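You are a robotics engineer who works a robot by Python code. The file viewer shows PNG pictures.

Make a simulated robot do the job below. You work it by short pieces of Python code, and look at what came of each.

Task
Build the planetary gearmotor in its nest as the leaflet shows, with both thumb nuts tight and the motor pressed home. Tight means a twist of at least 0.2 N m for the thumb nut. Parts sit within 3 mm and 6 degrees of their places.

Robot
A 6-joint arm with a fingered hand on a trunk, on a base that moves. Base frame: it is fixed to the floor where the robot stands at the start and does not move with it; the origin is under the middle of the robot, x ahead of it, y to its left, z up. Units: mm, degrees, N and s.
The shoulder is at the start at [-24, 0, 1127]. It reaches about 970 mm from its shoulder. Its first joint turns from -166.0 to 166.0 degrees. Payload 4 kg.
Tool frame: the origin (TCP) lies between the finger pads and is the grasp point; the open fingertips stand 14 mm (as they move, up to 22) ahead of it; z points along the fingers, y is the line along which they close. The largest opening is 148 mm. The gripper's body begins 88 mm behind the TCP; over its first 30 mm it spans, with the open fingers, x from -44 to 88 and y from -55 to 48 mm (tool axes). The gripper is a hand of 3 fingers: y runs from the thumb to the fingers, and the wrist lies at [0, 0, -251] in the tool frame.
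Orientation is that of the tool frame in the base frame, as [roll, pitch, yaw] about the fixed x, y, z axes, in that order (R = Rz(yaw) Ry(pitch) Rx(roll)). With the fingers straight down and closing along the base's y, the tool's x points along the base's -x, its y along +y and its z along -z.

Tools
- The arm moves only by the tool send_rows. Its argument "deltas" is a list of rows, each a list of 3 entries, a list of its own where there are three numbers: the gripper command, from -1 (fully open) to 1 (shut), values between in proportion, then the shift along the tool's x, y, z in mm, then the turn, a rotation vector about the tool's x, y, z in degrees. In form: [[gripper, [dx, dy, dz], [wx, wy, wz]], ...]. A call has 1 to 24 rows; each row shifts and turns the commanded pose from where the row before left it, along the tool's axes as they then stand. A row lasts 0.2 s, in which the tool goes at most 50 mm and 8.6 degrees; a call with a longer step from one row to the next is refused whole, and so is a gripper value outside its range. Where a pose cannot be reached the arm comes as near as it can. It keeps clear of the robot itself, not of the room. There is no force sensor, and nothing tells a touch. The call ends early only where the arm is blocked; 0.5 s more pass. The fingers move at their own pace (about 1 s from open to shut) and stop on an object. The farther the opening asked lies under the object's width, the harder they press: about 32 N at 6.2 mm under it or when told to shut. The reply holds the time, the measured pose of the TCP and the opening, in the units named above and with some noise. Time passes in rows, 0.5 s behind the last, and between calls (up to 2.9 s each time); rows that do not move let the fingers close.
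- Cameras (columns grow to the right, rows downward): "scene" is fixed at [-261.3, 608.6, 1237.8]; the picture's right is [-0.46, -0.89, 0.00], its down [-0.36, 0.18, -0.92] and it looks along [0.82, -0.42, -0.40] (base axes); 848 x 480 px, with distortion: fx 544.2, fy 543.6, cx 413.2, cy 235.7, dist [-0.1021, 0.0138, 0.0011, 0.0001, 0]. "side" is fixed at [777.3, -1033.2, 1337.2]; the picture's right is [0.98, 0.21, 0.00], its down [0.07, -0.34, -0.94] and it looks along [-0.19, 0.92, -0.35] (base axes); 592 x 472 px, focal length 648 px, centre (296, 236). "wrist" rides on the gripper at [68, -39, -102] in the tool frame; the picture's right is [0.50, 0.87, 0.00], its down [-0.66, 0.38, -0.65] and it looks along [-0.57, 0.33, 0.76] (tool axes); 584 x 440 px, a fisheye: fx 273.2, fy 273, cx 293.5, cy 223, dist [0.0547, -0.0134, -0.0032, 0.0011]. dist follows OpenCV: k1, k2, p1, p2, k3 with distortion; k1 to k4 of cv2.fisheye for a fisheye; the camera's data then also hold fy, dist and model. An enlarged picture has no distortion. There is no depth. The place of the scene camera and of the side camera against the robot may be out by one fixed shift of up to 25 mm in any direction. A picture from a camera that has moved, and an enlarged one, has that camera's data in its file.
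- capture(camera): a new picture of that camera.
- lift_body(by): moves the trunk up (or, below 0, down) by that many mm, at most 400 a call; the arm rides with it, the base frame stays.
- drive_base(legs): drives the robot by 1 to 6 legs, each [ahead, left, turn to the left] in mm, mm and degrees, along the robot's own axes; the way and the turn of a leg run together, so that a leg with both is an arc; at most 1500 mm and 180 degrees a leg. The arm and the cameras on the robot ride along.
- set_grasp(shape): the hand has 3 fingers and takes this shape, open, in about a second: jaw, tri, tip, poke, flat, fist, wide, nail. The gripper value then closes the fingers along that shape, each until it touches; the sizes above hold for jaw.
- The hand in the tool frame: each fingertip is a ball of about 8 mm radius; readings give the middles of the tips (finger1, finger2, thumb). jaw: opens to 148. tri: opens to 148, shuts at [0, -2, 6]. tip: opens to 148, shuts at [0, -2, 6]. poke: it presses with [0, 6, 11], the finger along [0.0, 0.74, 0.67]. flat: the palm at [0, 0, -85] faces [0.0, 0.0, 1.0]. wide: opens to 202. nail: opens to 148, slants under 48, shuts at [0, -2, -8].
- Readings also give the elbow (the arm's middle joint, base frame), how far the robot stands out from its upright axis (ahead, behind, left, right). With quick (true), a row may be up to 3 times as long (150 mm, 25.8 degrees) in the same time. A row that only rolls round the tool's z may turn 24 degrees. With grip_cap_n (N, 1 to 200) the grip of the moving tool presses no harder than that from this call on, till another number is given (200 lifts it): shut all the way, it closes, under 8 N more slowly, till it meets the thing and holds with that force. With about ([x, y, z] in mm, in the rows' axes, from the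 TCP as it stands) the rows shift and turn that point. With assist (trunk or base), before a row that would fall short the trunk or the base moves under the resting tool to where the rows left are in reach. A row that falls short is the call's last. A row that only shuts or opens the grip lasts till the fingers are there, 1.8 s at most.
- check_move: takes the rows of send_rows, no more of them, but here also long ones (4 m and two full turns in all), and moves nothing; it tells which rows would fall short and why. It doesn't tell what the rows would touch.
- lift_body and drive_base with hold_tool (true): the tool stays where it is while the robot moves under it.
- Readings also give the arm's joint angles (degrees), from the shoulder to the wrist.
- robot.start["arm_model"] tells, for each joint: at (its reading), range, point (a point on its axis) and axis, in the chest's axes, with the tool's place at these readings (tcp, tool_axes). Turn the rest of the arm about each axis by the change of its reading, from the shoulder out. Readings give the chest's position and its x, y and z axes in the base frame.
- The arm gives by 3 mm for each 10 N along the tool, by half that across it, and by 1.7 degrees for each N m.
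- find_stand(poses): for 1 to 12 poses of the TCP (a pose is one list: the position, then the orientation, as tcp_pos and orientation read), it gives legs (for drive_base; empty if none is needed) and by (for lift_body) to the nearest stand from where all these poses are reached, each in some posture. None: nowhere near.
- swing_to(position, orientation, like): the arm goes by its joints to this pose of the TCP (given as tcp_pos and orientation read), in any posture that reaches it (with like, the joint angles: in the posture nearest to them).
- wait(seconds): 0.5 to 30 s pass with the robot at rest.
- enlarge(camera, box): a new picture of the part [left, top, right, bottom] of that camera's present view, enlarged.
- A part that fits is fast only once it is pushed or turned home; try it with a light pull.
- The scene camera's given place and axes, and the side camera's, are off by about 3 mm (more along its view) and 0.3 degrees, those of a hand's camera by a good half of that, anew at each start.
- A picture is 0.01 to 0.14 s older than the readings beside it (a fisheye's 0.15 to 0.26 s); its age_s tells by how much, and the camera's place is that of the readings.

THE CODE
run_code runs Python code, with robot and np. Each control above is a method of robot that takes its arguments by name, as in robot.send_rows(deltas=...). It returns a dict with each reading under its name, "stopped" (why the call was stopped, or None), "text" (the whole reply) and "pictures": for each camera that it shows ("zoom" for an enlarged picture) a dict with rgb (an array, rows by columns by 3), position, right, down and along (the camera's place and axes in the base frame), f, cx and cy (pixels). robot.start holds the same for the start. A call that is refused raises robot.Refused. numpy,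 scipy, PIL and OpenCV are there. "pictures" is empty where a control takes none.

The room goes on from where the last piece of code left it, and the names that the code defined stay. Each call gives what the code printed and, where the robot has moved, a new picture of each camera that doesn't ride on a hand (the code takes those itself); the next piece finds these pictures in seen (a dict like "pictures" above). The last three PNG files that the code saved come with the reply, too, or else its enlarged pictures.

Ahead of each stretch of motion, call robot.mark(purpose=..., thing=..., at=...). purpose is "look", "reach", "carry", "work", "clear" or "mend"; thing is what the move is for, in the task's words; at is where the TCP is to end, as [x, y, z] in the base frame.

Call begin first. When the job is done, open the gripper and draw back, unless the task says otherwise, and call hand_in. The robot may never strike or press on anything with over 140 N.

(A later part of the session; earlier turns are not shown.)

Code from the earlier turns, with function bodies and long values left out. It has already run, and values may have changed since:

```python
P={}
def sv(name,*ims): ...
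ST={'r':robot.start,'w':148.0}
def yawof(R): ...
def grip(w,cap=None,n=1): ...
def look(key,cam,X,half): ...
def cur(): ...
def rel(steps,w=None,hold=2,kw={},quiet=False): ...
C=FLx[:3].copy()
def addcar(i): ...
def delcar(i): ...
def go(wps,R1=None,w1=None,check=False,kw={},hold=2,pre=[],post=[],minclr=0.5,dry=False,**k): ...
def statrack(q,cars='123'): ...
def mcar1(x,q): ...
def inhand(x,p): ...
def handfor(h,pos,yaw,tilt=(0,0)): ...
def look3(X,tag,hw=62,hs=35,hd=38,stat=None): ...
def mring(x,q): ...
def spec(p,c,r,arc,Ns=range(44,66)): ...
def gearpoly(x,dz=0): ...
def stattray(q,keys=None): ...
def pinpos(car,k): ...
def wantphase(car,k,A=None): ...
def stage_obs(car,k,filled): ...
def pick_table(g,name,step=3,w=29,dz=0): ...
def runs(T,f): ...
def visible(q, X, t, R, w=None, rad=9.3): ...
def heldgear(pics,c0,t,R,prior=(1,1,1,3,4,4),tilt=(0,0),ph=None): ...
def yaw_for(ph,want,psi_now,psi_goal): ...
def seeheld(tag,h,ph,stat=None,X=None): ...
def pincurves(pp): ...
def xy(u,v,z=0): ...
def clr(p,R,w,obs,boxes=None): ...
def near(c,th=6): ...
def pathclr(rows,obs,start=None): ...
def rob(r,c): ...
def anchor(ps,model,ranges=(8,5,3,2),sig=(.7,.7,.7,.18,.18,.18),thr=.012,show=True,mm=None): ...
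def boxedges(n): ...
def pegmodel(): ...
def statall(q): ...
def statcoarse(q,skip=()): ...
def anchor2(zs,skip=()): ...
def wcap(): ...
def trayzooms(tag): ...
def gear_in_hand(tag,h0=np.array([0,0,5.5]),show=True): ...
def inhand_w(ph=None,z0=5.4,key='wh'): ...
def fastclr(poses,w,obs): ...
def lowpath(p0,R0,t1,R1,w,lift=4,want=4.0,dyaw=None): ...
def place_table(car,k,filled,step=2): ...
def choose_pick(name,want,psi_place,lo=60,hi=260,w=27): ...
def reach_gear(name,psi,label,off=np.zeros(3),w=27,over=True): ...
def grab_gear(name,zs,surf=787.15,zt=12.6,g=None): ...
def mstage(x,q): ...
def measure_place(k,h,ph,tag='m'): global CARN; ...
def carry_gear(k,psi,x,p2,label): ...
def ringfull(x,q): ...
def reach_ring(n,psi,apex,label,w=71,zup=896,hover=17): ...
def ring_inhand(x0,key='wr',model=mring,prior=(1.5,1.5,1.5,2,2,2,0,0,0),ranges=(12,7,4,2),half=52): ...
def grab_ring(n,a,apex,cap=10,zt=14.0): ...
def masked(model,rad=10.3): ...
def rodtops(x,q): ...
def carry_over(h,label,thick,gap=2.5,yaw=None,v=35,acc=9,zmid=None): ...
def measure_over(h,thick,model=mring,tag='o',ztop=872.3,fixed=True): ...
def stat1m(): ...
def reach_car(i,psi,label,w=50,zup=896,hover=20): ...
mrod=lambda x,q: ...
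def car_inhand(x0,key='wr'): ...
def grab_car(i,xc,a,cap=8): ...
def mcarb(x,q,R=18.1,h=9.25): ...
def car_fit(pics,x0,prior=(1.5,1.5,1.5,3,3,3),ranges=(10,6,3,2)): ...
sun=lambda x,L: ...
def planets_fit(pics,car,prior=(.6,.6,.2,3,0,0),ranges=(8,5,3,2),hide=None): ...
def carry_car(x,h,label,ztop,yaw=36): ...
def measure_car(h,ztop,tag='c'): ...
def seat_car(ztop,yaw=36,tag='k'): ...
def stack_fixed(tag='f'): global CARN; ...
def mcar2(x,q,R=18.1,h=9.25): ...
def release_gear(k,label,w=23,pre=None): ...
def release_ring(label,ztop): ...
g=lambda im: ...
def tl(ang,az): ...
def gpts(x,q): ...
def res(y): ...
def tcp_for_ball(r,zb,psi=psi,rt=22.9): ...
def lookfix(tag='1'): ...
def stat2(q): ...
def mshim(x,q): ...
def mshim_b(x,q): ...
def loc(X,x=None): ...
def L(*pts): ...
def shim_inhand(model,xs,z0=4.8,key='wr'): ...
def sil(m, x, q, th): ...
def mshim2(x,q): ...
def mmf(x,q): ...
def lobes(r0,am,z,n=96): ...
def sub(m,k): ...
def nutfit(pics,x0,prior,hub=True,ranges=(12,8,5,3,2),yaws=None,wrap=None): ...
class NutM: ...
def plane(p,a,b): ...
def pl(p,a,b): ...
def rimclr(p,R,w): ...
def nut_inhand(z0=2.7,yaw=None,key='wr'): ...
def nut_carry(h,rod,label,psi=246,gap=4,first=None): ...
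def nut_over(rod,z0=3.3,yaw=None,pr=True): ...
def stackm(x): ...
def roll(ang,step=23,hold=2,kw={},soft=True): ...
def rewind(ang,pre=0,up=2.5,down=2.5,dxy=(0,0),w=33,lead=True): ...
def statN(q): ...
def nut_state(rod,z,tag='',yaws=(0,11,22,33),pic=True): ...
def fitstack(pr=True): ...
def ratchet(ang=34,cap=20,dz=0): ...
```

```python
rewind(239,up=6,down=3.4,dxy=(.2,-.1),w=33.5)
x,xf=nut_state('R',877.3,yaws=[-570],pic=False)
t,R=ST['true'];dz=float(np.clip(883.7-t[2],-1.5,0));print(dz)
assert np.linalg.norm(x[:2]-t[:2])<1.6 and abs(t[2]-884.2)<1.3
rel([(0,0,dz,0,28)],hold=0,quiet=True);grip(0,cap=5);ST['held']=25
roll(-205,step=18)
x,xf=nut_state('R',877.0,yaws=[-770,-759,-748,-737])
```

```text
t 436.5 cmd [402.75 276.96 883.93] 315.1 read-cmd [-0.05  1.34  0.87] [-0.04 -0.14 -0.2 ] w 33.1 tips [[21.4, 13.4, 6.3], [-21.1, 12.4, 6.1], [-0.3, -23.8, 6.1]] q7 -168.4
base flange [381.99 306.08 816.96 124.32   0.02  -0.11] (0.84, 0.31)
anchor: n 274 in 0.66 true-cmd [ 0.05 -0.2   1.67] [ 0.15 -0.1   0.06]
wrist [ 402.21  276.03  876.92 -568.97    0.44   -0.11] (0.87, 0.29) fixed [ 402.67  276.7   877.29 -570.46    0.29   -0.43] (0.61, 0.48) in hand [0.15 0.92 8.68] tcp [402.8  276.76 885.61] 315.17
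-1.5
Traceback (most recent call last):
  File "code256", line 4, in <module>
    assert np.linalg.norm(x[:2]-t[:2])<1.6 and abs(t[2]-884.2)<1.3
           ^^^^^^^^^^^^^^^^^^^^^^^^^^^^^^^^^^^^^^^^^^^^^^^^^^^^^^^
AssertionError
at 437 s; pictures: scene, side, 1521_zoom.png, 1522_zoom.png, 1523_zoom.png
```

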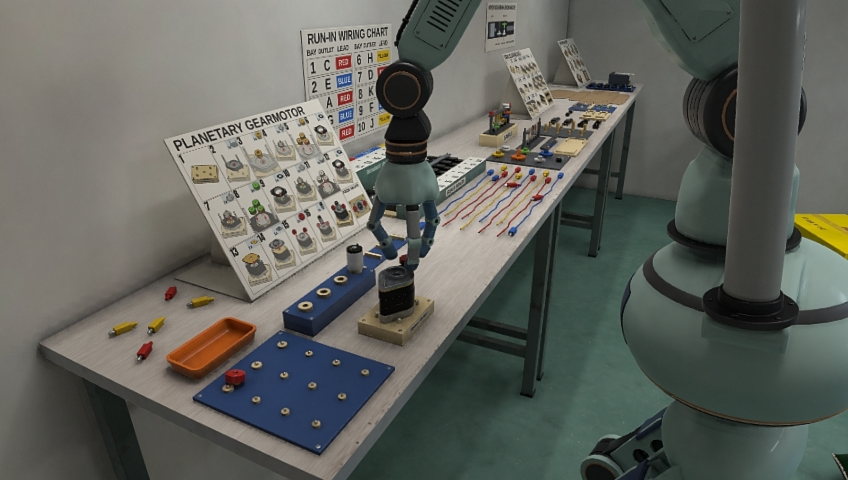

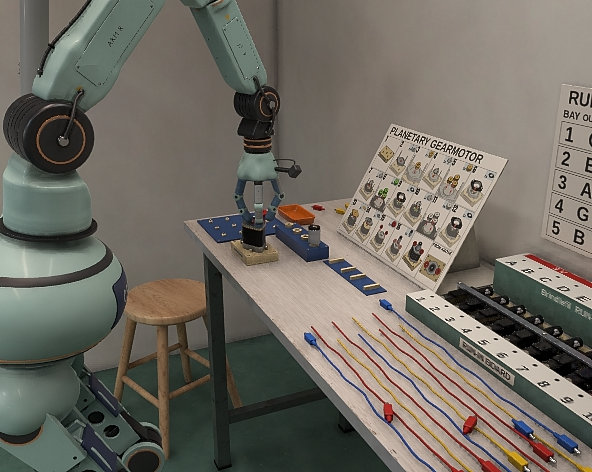

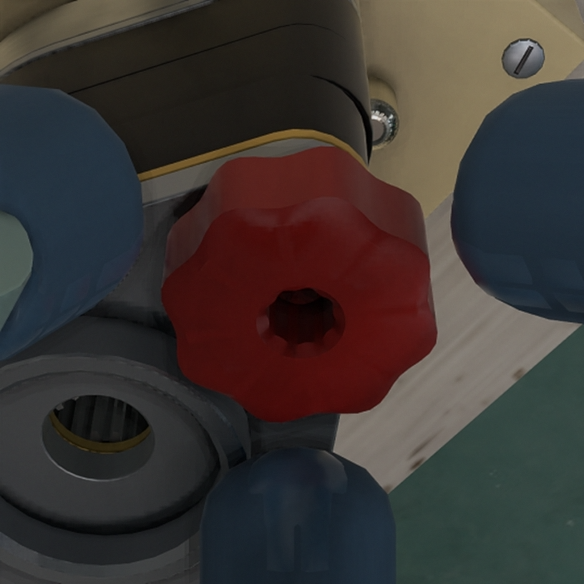

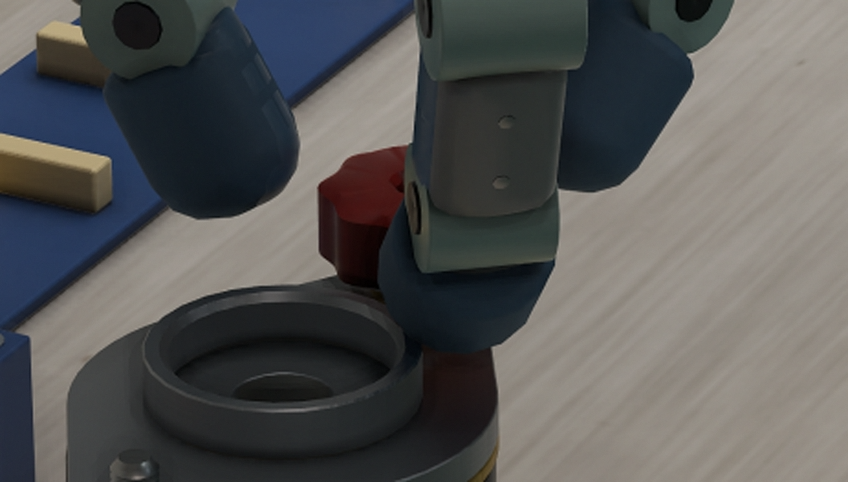

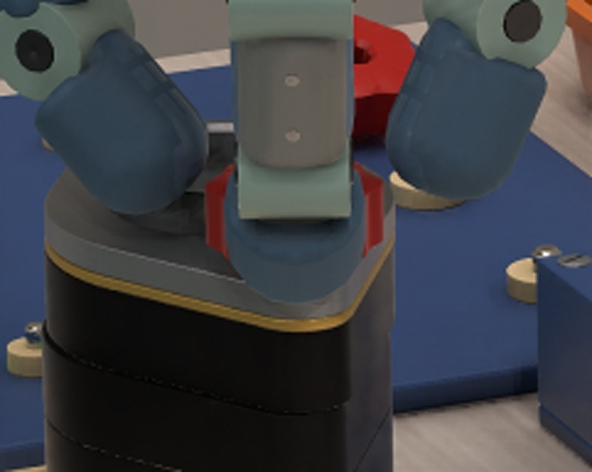

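```python
rel([(0,-.1,-1.1,0,33.5),(0,-.1,-1.0,0,29)],hold=2)
x,xf=nut_state('R',877.3,yaws=[-570],pic=False)
hz=inhand(x,P['wr'])[0][2];assert 5.4<hz<7.0
grip(0,cap=5);ST['held']=25
roll(-205,step=18)
x,xf=nut_state('R',877.0,yaws=[-770,-759,-748,-737])
```

```text
t 437.8 cmd [402.75 276.76 881.83] 315.1 read-cmd [-0.25 -0.16  0.57] [-0.04 -0.14 -0.2 ] w 28.5 tips [[19.8, 12.0, 5.9], [-20.0, 10.9, 7.1], [0.4, -23.3, 5.7]] q7 -168.4
base flange [382.11 306.15 816.98 124.85   0.2   -0.19] (0.83, 0.33)
anchor: n 280 in 0.71 true-cmd [ 0.71 -0.5   0.73] [ 0.06 -0.08 -0.08]
wrist [ 402.85  276.24  877.53 -568.79    0.36   -0.08] (0.85, 0.23) fixed [ 403.03  276.88  877.41 -569.17   -0.22   -0.3 ] (0.61, 0.46) in hand [-0.38  0.43  5.04] tcp [403.46 276.26 882.57] 315.03
Traceback (most recent call last):
  File "code257", line 3, in <module>
    hz=inhand(x,P['wr'])[0][2];assert 5.4<hz<7.0
                                      ^^^^^^^^^^
AssertionError
at 438 s; pictures: scene, side, 1530_zoom.png, 1531_zoom.png, 1532_zoom.png
```

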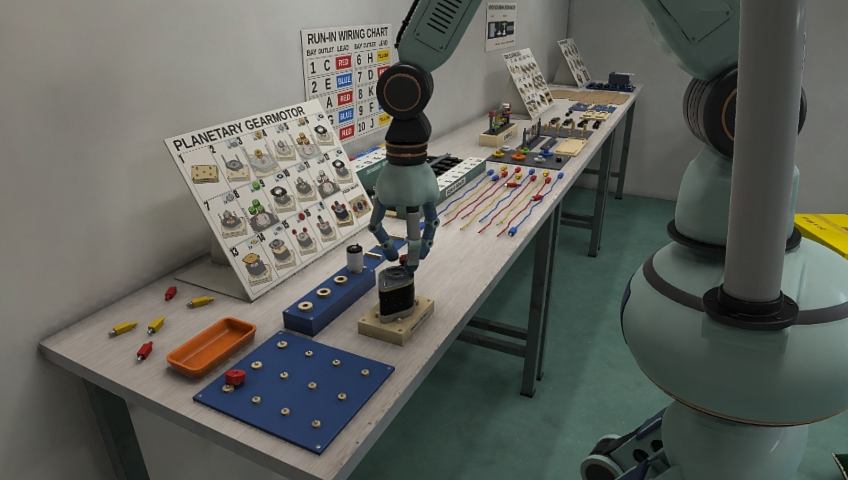

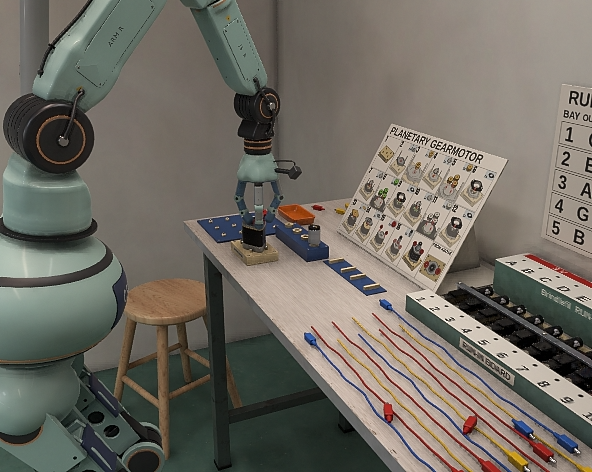

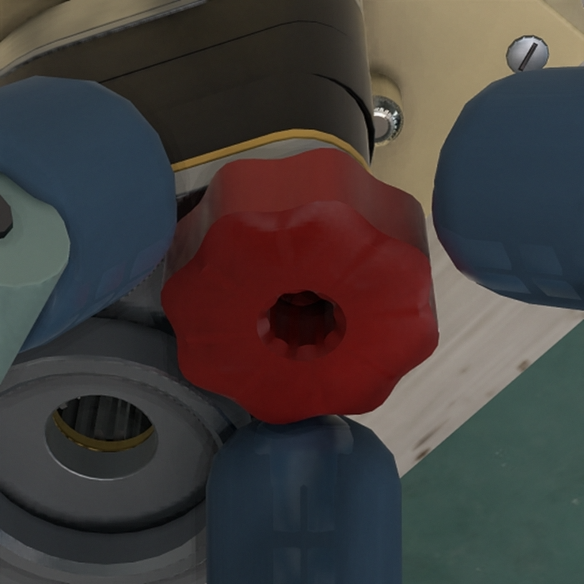

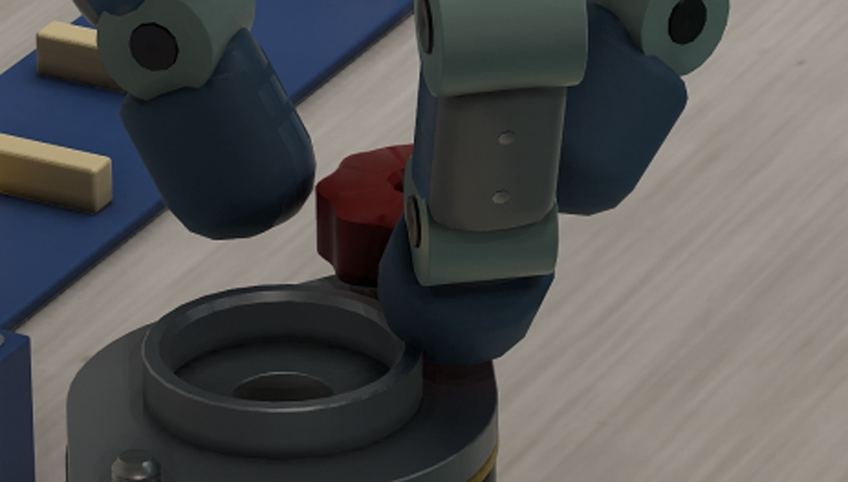

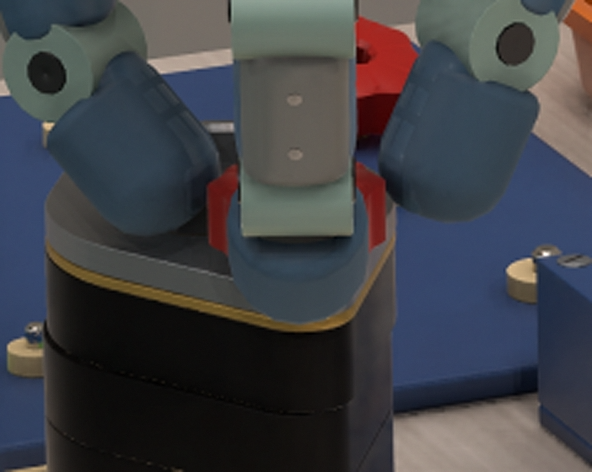

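```python
rel([(0,0,.9,0,29)],hold=2)
x,xf=nut_state('R',877.3,yaws=[-570],pic=False)
hz=inhand(x,P['wr'])[0][2];assert 5.7<hz<7.0
grip(0,cap=5);ST['held']=25
roll(-205,step=18)
x,xf=nut_state('R',877.0,yaws=[-770,-759,-748,-737])
```

```text
t 438.4 cmd [402.75 276.76 882.73] 315.1 read-cmd [-0.35 -0.26 -0.33] [-0.04 -0.14 -0.2 ] w 30.4 tips [[19.8, 12.0, 5.9], [-18.8, 10.8, 6.1], [0.4, -23.3, 5.7]] q7 -168.4
base flange [382.15 306.12 816.97 124.83   0.16  -0.21] (0.86, 0.33)
anchor: n 277 in 0.67 true-cmd [ 0.45 -0.46 -0.59] [ 0.01 -0.11  0.04]
wrist [ 402.63  276.29  877.08 -568.7     0.35   -0.12] (0.85, 0.25) fixed [ 403.05  276.89  877.41 -569.2    -0.3    -0.22] (0.61, 0.44) in hand [-0.38  0.39  5.07] tcp [403.2  276.3  882.14] 315.14
Traceback (most recent call last):
  File "code258", line 3, in <module>
    hz=inhand(x,P['wr'])[0][2];assert 5.7<hz<7.0
                                      ^^^^^^^^^^
AssertionError
at 438 s; pictures: scene, side, 1539_zoom.png, 1540_zoom.png, 1541_zoom.png
```

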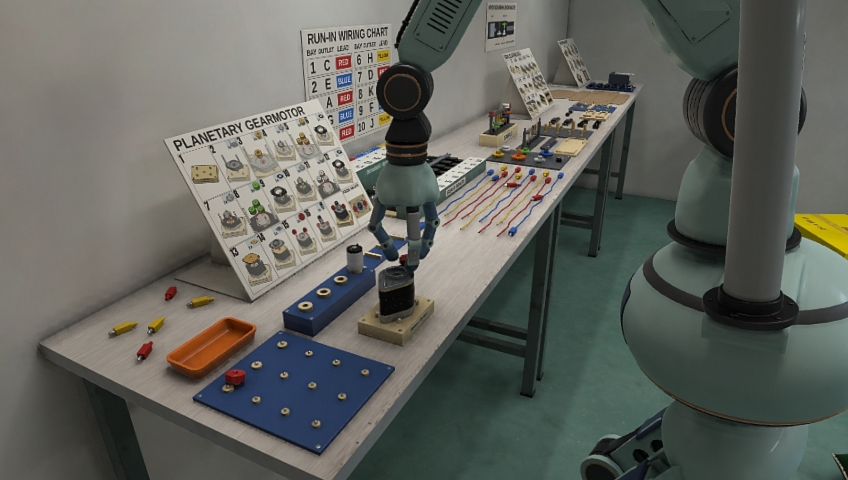

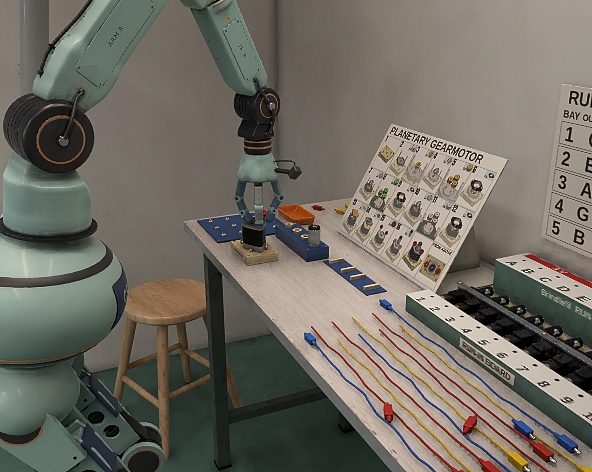

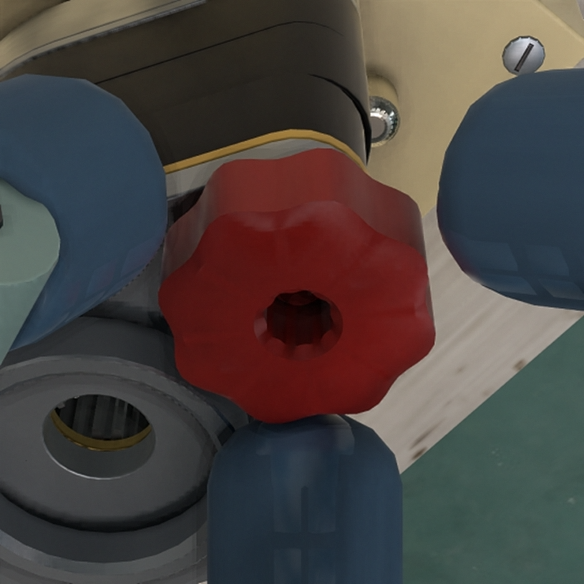

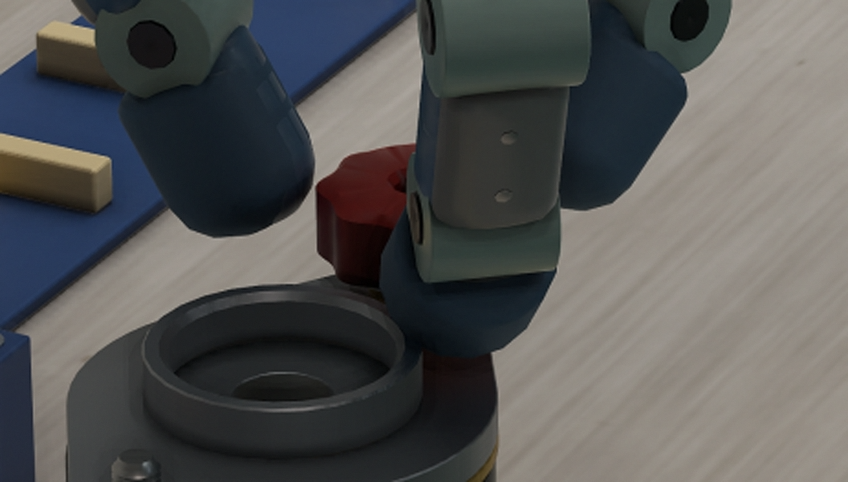

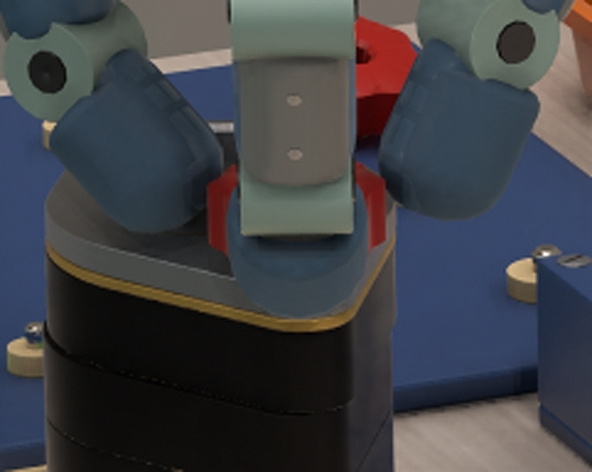

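```python
rel([(0,0,1.0,0,29)],hold=2)
x,xf=nut_state('R',877.3,yaws=[-570],pic=False)
hz=inhand(x,P['wr'])[0][2];assert 5.5<hz<7.2
grip(0,cap=5);ST['held']=25
roll(-205,step=18)
x,xf=nut_state('R',877.0,yaws=[-770,-759,-748,-737])
```

```text
t 439.1 cmd [402.75 276.76 883.73] 315.1 read-cmd [ 0.55  1.44 -0.33] [-0.04 -0.14 -0.2 ] w 30.4 tips [[19.8, 12.0, 5.9], [-18.8, 10.8, 6.1], [0.4, -23.3, 5.7]] q7 -168.5
base flange [382.13 306.16 816.97 124.84   0.19  -0.2 ] (0.86, 0.32)
anchor: n 290 in 0.69 true-cmd [ 0.31 -0.55 -0.71] [ 0.13 -0.24  0.08]
wrist [ 402.52  276.12  877.07 -568.59    0.43   -0.16] (0.85, 0.26) fixed [ 403.05  276.87  877.4  -569.35   -0.21   -0.17] (0.64, 0.43) in hand [-0.29  0.44  5.95] tcp [403.06 276.21 883.02] 315.18
t 440.0 cmd [402.75 276.76 883.73] 315.1 read-cmd [ 0.55  1.54 -0.43] [-0.04 -0.14 -0.2 ] w 22.2 tips [[16.2, 10.1, 6.2], [-17.1, 9.6, 5.0], [-0.2, -19.6, 5.7]] q7 -168.5
t 443.3 cmd [402.75 276.76 883.73] 110.1 read-cmd [-0.15  0.04 -0.73] [-0.34 -0.15  0.1 ] w 23.2 tips [[15.2, 10.0, 4.8], [-17.3, 9.4, 5.7], [-0.2, -19.6, 5.7]] q7 39.0
base flange [382.39 305.83 816.96 123.98   0.18  -0.21] (0.86, 0.28)
anchor: n 394 in 0.68 true-cmd [ 0.69 -0.51  0.03] [-0.37 -0.19  0.23]
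wrist [ 403.93  275.82  876.69 -757.83   -0.03    0.19] (0.82, 0.22) fixed [ 402.92  276.35  877.24 -758.22    0.53   -0.06] (0.69, 0.49) in hand [-0.48  0.27  7.08] tcp [403.44 276.25 883.76] 110.33
at 443 s; pictures: scene, side, a.png, b.png
```

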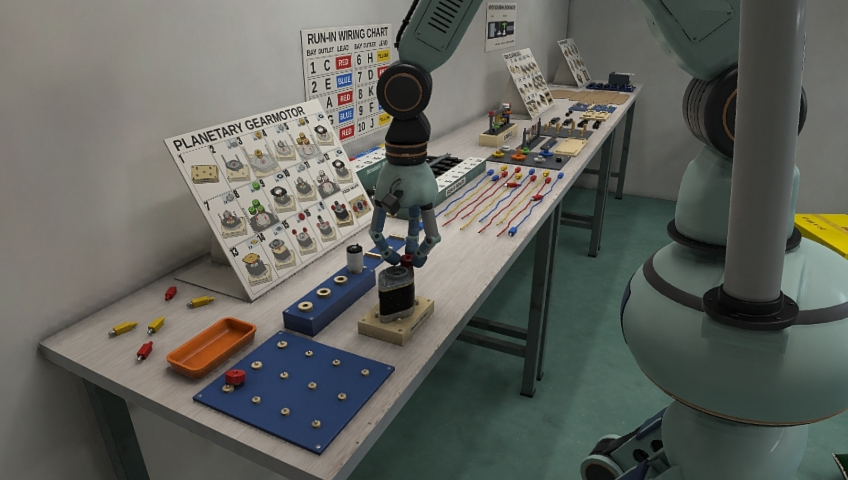

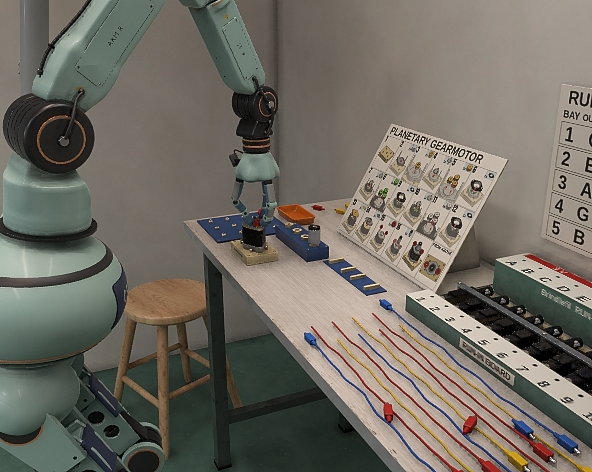

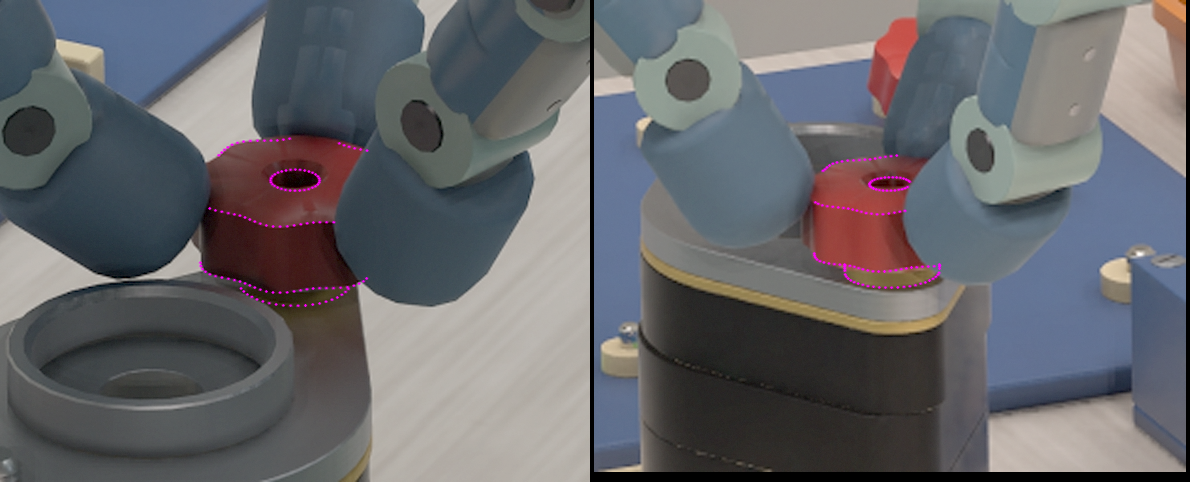

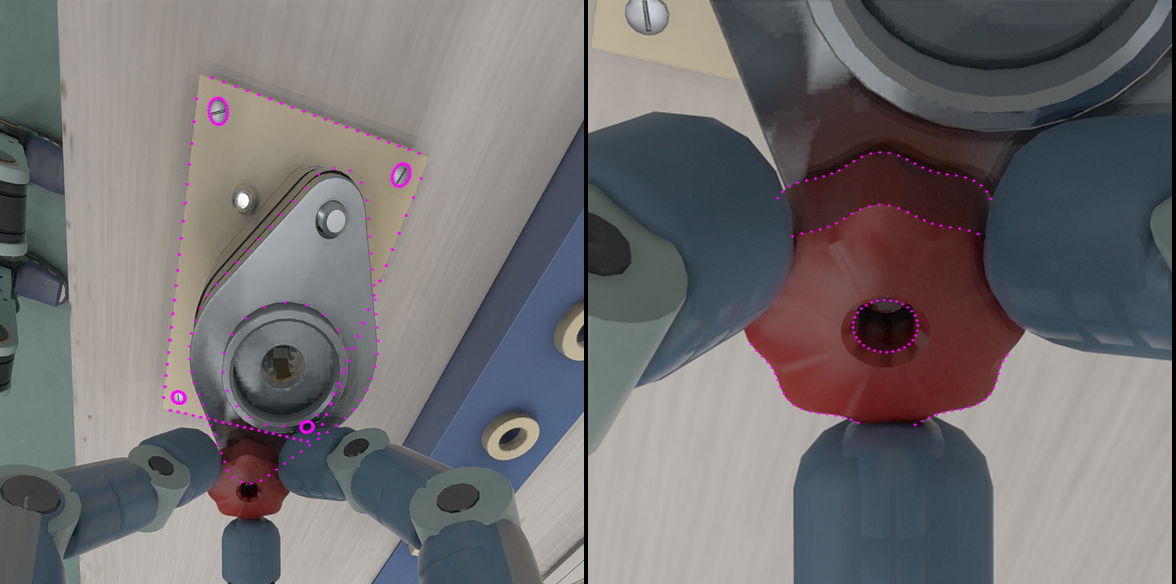

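```python
rel([(0,0,0,0,32),(0,0,0,0,32),(-.1,.1,-1.4,0,32),(0,0,-1.3,0,29)],hold=1);ST['held']=0
grip(0,cap=20);ST['held']=25;rel([(0,0,0)],hold=0,quiet=True)
x0n,xf0=nut_state('R',877.2,yaws=[-758],pic=False)
roll(-18,step=5)
print(ST['r']['orientation'],ST['r']['joint angles'])
x,xf=nut_state('R',877.2,yaws=[-760,-772])
```

```text
t 445.4 cmd [402.65 276.86 881.03] 110.1 read-cmd [-0.15  0.34 -0.93] [-0.34 -0.15  0.1 ] w 29.1 tips [[20.6, 11.5, 6.3], [-19.9, 10.8, 5.5], [-0.7, -22.9, 5.6]] q7 39.1
t 446.3 cmd [402.65 276.86 881.03] 110.1 read-cmd [-0.35 -0.56 -0.23] [-0.4  -0.28  0.2 ] w 20.8 tips [[15.0, 9.0, 5.4], [-16.3, 9.5, 6.5], [-0.3, -18.5, 5.3]] q7 39.1
base flange [382.31 305.88 816.99 124.07   0.1   -0.14] (0.82, 0.32)
anchor: n 386 in 0.62 true-cmd [ 0.46 -0.78 -0.45] [-0.44 -0.2   0.24]
wrist [ 403.72  276.    876.88 -759.07   -0.19    0.08] (0.82, 0.21) fixed [ 402.99  276.47  877.32 -759.43    0.79   -0.26] (0.65, 0.59) in hand [-0.24  0.53  3.72] tcp [403.11 276.08 880.59] 110.34
t 448.8 cmd [402.65 276.86 881.03] 92.1 read-cmd [-0.65 -0.66  0.07] [-0.28  0.16  0.3 ] w 20.8 tips [[16.2, 6.5, 7.0], [-15.6, 10.3, 5.1], [0.1, -17.8, 4.5]] q7 56.3
[179.9, 0.6, 92.4] [-26.5, 26.5, 0.0, 118.9, -8.3, 28.6, 56.3]
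base flange [382.28 305.86 817.12 123.85  -0.14  -0.4 ] (0.75, 0.36)
anchor: n 386 in 0.69 true-cmd [ 0.04 -0.84  0.08] [-0.49 -0.03  0.5 ]
wrist [ 403.17  275.97  877.14 -773.03   -0.29   -0.42] (0.83, 0.26) fixed [ 402.39  276.47  877.65 -775.      0.56   -0.76] (0.62, 0.47) in hand [-0.01  0.45  3.97] tcp [402.69 276.02 881.11] 92.61
at 449 s; pictures: scene, side, a.png, b.png
```

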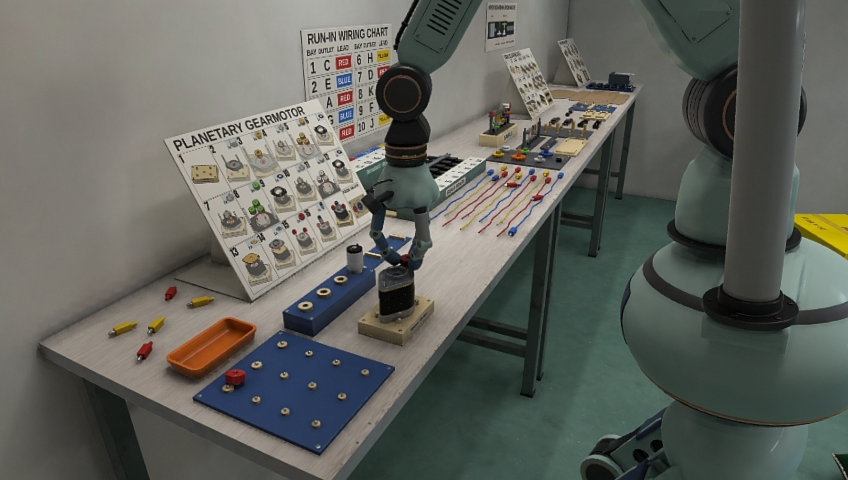

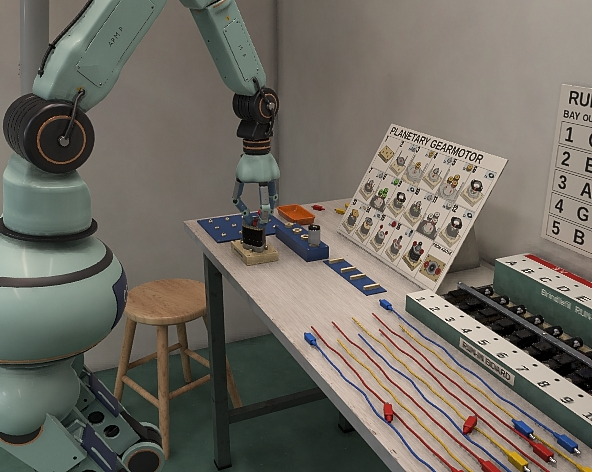

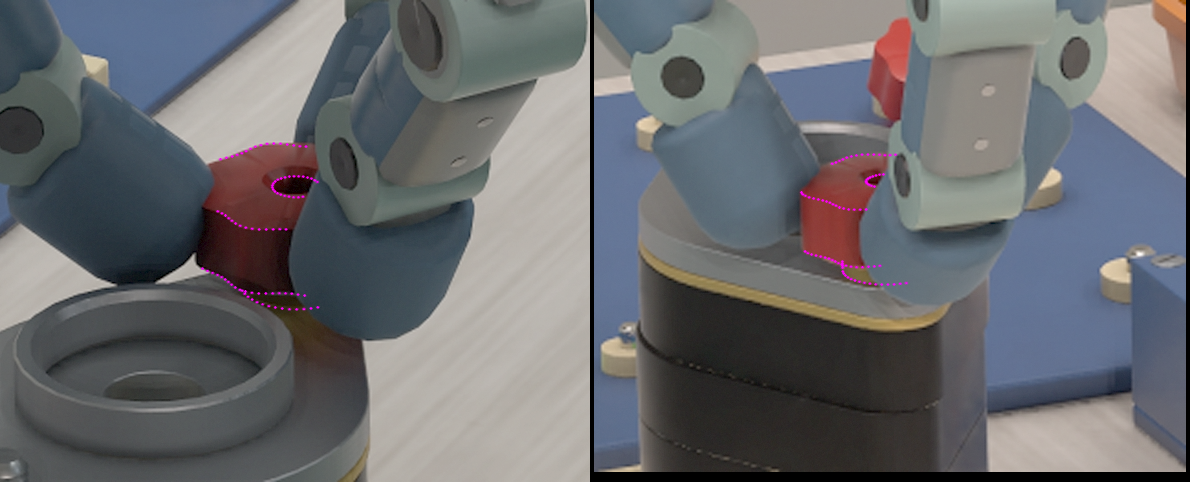

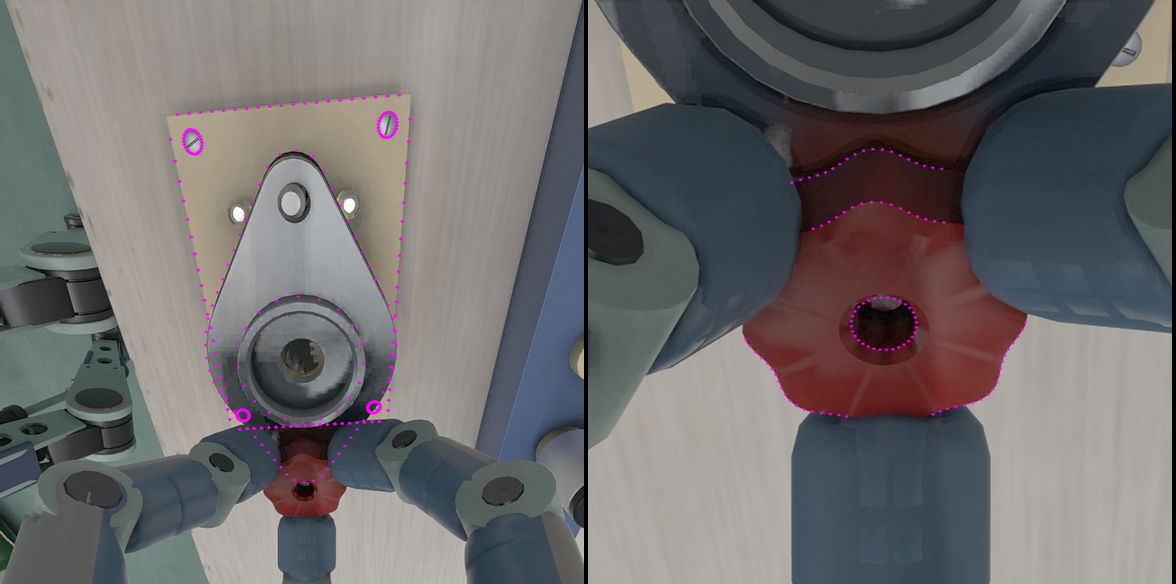

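```python
roll(-12,step=4)
print(ST['r']['orientation'],ST['r']['joint angles'])
x,xf=nut_state('R',877.4,yaws=[-780])
```

```text
t 450.6 cmd [402.65 276.86 881.03] 80.1 read-cmd [-0.15 -0.26 -0.13] [-0.22 -0.29 -0.  ] w 21.2 tips [[14.4, 9.6, 5.3], [-16.2, 9.6, 6.2], [0.1, -17.8, 4.5]] q7 69.1
[179.4, 0.5, 80.1] [-26.6, 26.5, 0.0, 118.9, -8.7, 28.4, 69.1]
base flange [382.32 305.88 817.07 123.99  -0.13  -0.25] (0.78, 0.28)
anchor: n 368 in 0.74 true-cmd [-0.06 -0.73  0.42] [-0.37 -0.46 -0.02]
wrist [ 403.03  275.71  877.45 -788.69   -0.32   -0.25] (0.78, 0.28) fixed [ 402.85  276.47  877.4  -789.42    0.34   -1.22] (0.5, 0.51) in hand [-0.3   0.45  4.02] tcp [402.59 276.13 881.46] 80.08
at 452 s; pictures: scene, side, a.png, b.png
```

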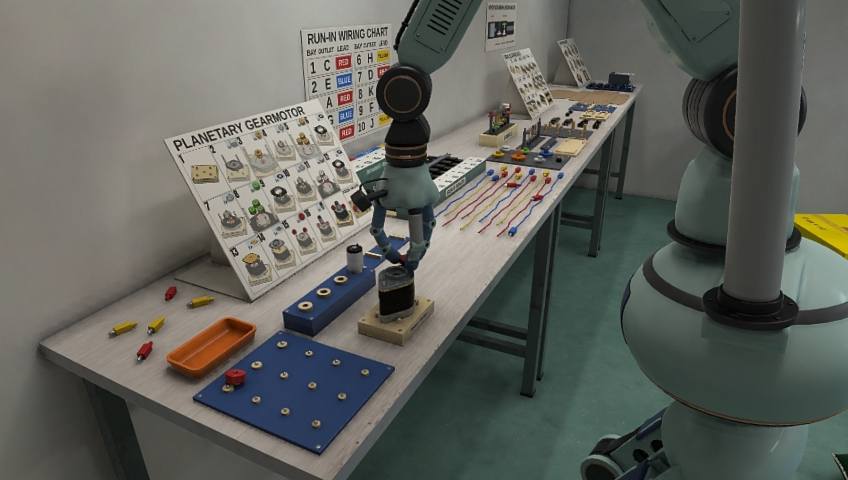

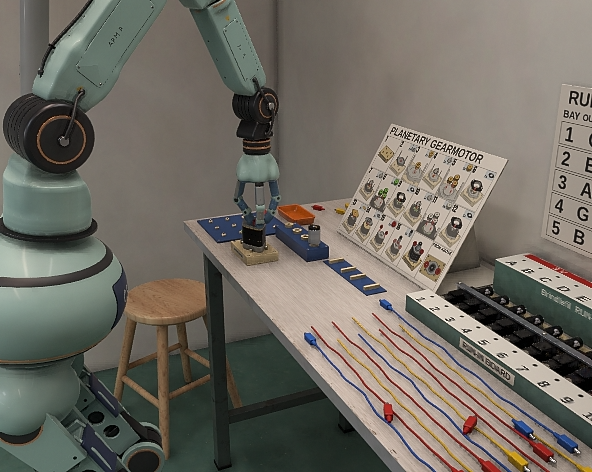

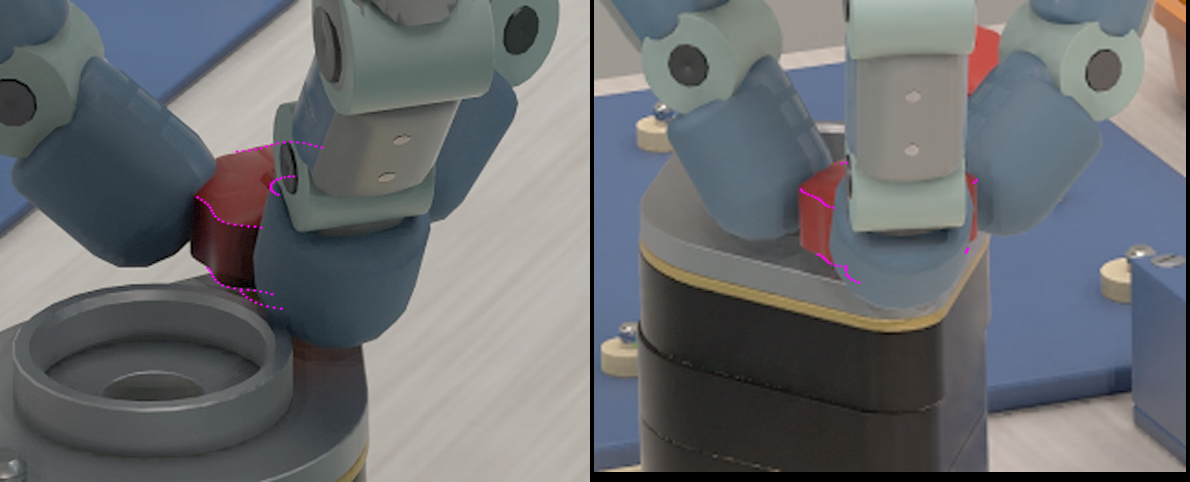

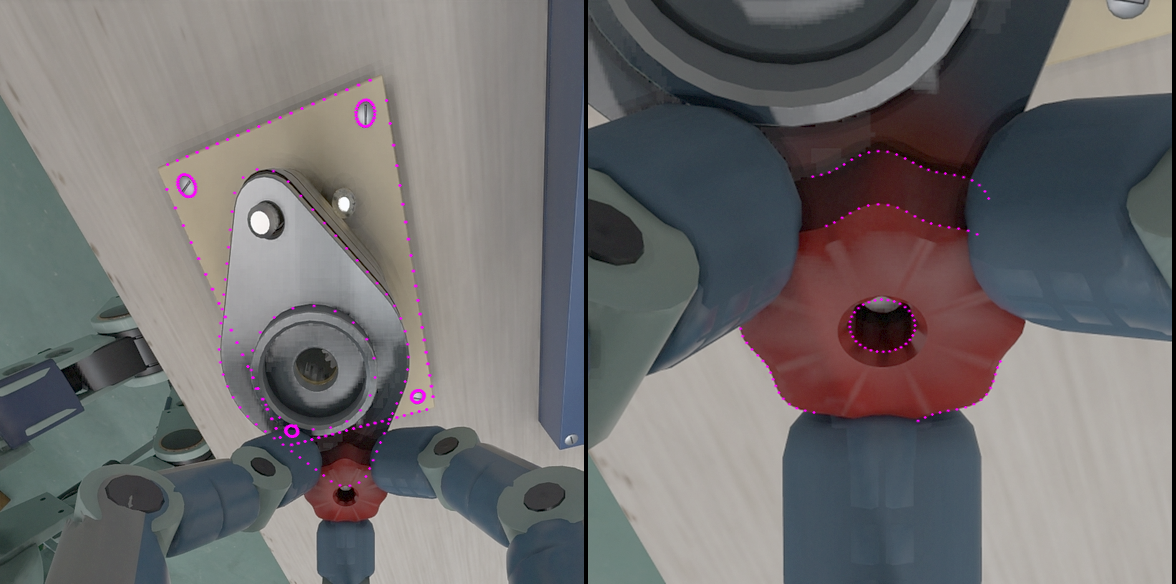

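```python
rel([(0,0,0,0,33.5),(0,0,0,0,33.5),(0,0,0,6,33.5),(0,0,0,15,33.5),(0,0,0,9,33.5)],hold=2);ST['held']=0
x,xf=nut_state('R',877.2,yaws=[-789])
b=look('sb3','scene',[*C[:2],850],42);c_=look('db3','side',[*C[:2],850],46)
sv('c.png',g(b['rgb'])[:,130:720],g(c_['rgb']))
```

```text
t 454.1 cmd [402.65 276.86 881.03] 110.1 read-cmd [-2.05  0.34  0.97] [-0.01 -0.46 -0.  ] w 33.1 tips [[21.2, 11.7, 6.0], [-22.3, 12.5, 5.7], [-0.3, -24.7, 5.5]] q7 39.2
base flange [382.29 305.95 816.99 124.17   0.27  -0.2 ] (0.83, 0.38)
anchor: n 374 in 0.65 true-cmd [ 0.43 -0.92  1.19] [-0.18 -0.5   0.1 ]
wrist [ 403.71  276.18  877.14 -788.41   -0.16    0.12] (0.87, 0.26) fixed [ 402.92  276.37  877.2  -788.05    0.49   -0.2 ] (0.67, 0.52) in hand [0.07 0.61 5.1 ] tcp [403.08 275.94 882.22] 110.2
at 454 s; pictures: scene, side, a.png, b.png, c.png
```

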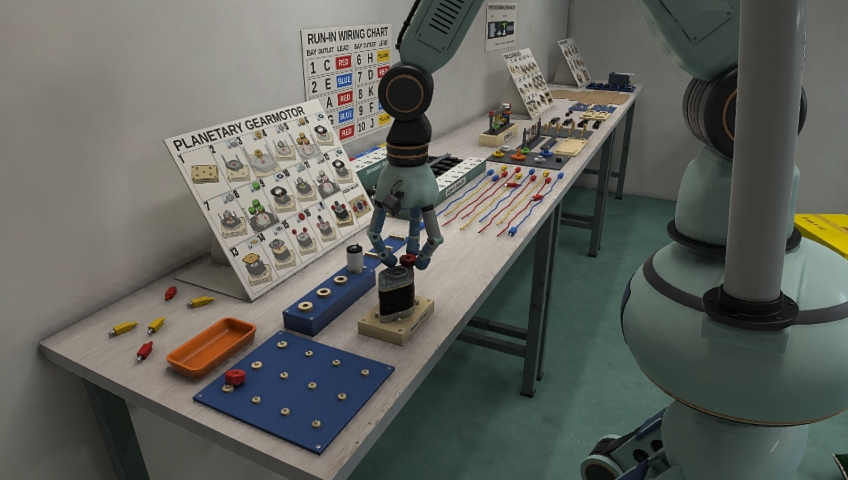

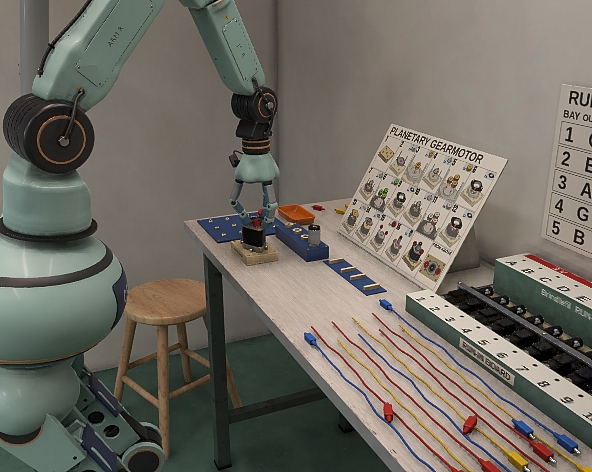

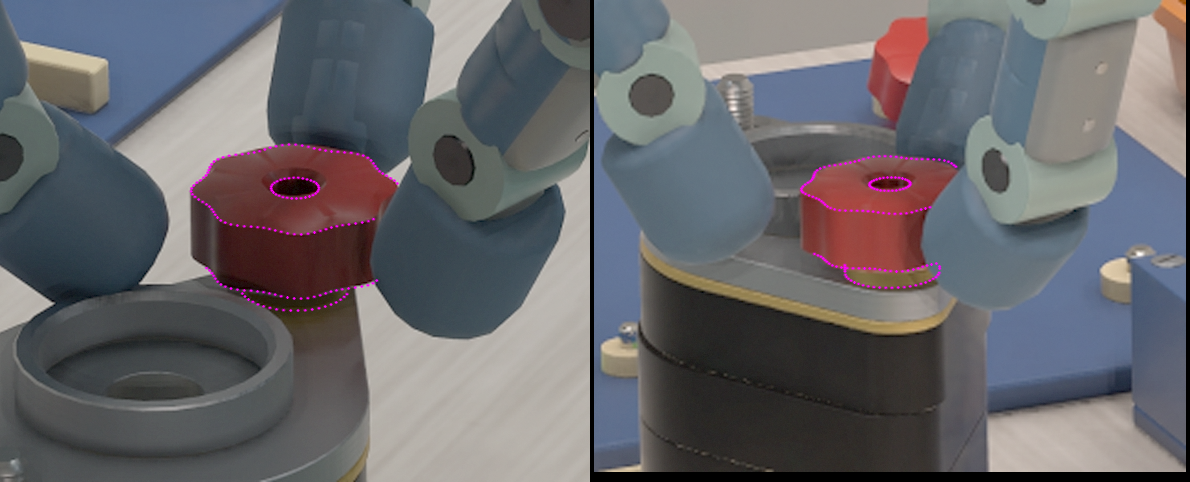

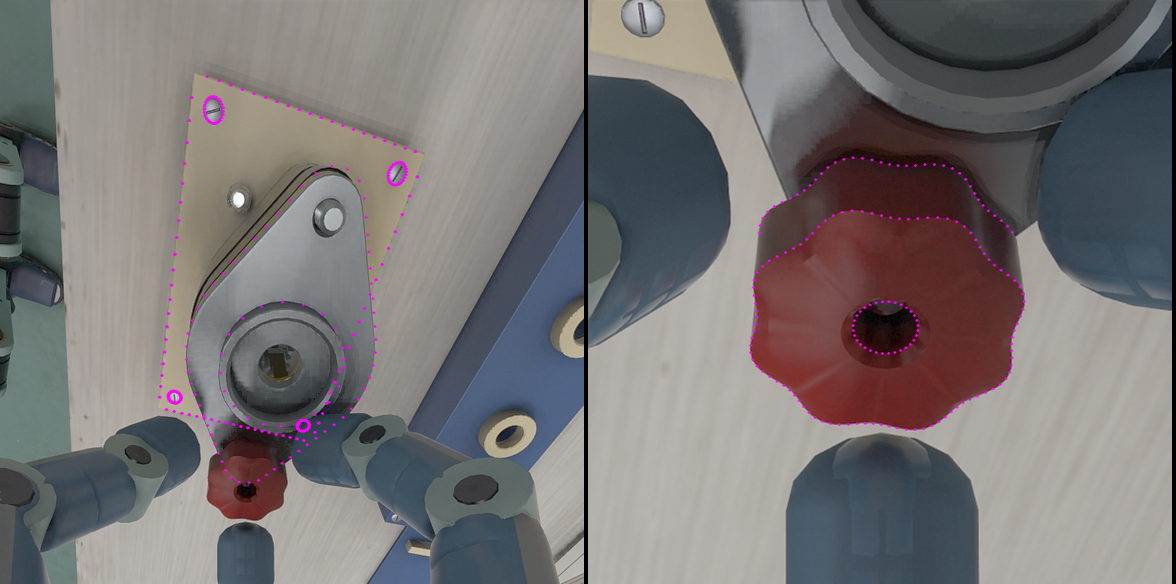

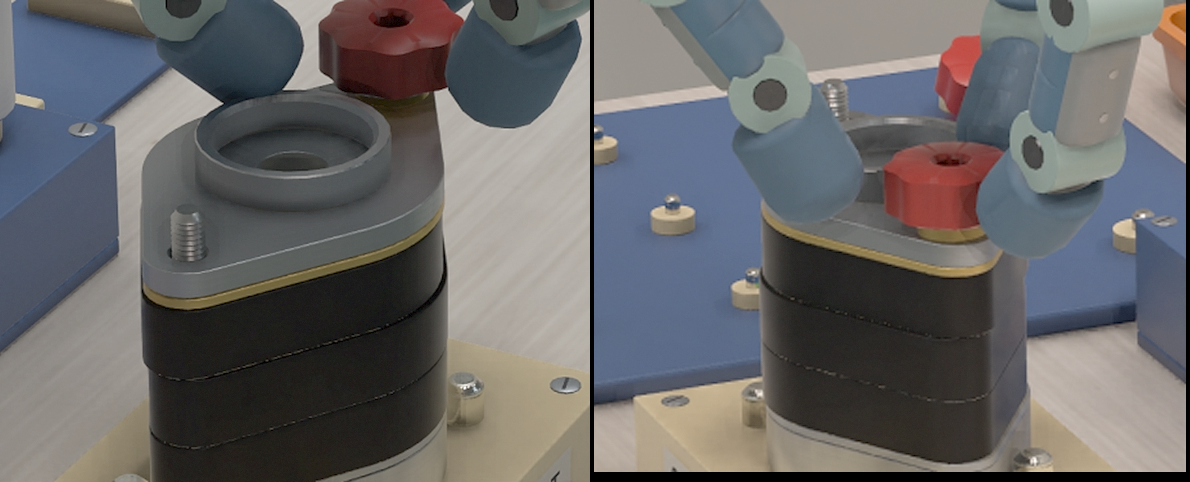

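```python
rel([(0,0,-1.0,0,29)],hold=0,quiet=True);grip(0,cap=20);ST['held']=25;rel([(0,0,0)],hold=0,quiet=True)
def lag(rod,z,y0,pic=False):
    x,xf=nut_state(rod,z,yaws=[y0,y0+10],pic=pic);t,R=ST['true']
    print('>>> nut-hand',round((x[3]-yawof(R)+22.5)%45-22.5,2),'wrist give',round((yawof(R)-yawof(cur()[1])+180)%360-180,2),'z',xf[2].round(2),'tip angles',[round(float(np.degrees(np.arctan2(f[1],f[0]))),1) for f in ST['r']['fingertips']]);return x,xf
x,xf=lag('R',877.2,-788)
roll(-16,step=5);x,xf=lag('R',877.2,-804,True)
```

```text
t 455.9 cmd [402.65 276.86 880.03] 110.1 read-cmd [-0.05  1.34 -0.83] [-0.14 -0.4  -0.1 ] w 25.6 tips [[15.0, 8.8, 3.3], [-15.2, 8.3, 3.9], [0.4, -18.5, 4.6]] q7 39.3
base flange [382.29 305.94 816.96 124.19   0.23  -0.22] (0.85, 0.28)
anchor: n 389 in 0.69 true-cmd [ 1.27 -0.94 -0.25] [-0.26 -0.28  0.07]
wrist [ 403.84  276.36  876.95 -788.51   -0.17    0.23] (0.83, 0.26) fixed [ 402.93  276.41  877.24 -789.22    0.77   -0.49] (0.62, 0.59) in hand [0.47 0.04 2.83] tcp [403.92 275.92 879.79] 110.17
>>> nut-hand 1.32 wrist give 0.06 z 877.24 tip angles [30.4, 151.4, -88.8]
t 460.4 cmd [402.65 276.86 880.03] 94.1 read-cmd [-0.05  0.64 -0.33] [-0.25 -0.24 -0.  ] w 25.6 tips [[16.3, 8.9, 3.9], [-14.3, 10.3, 4.7], [0.4, -18.5, 4.6]] q7 55.1
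base flange [382.26 305.88 816.98 123.82  -0.12  -0.36] (0.84, 0.31)
anchor: n 397 in 0.75 true-cmd [ 0.41 -1.24 -0.17] [-0.18 -0.26  0.17]
wrist [ 403.12  275.91  877.13 -804.13    0.04   -0.16] (0.8, 0.3) fixed [ 402.24  276.55  877.33 -805.      0.68   -0.53] (0.65, 0.51) in hand [0.31 0.05 2.73] tcp [403.06 275.62 879.86] 94.28
>>> nut-hand 1.59 wrist give 0.17 z 877.33 tip angles [28.6, 144.2, -88.8]
at 462 s; pictures: scene, side, a.png, b.png
```

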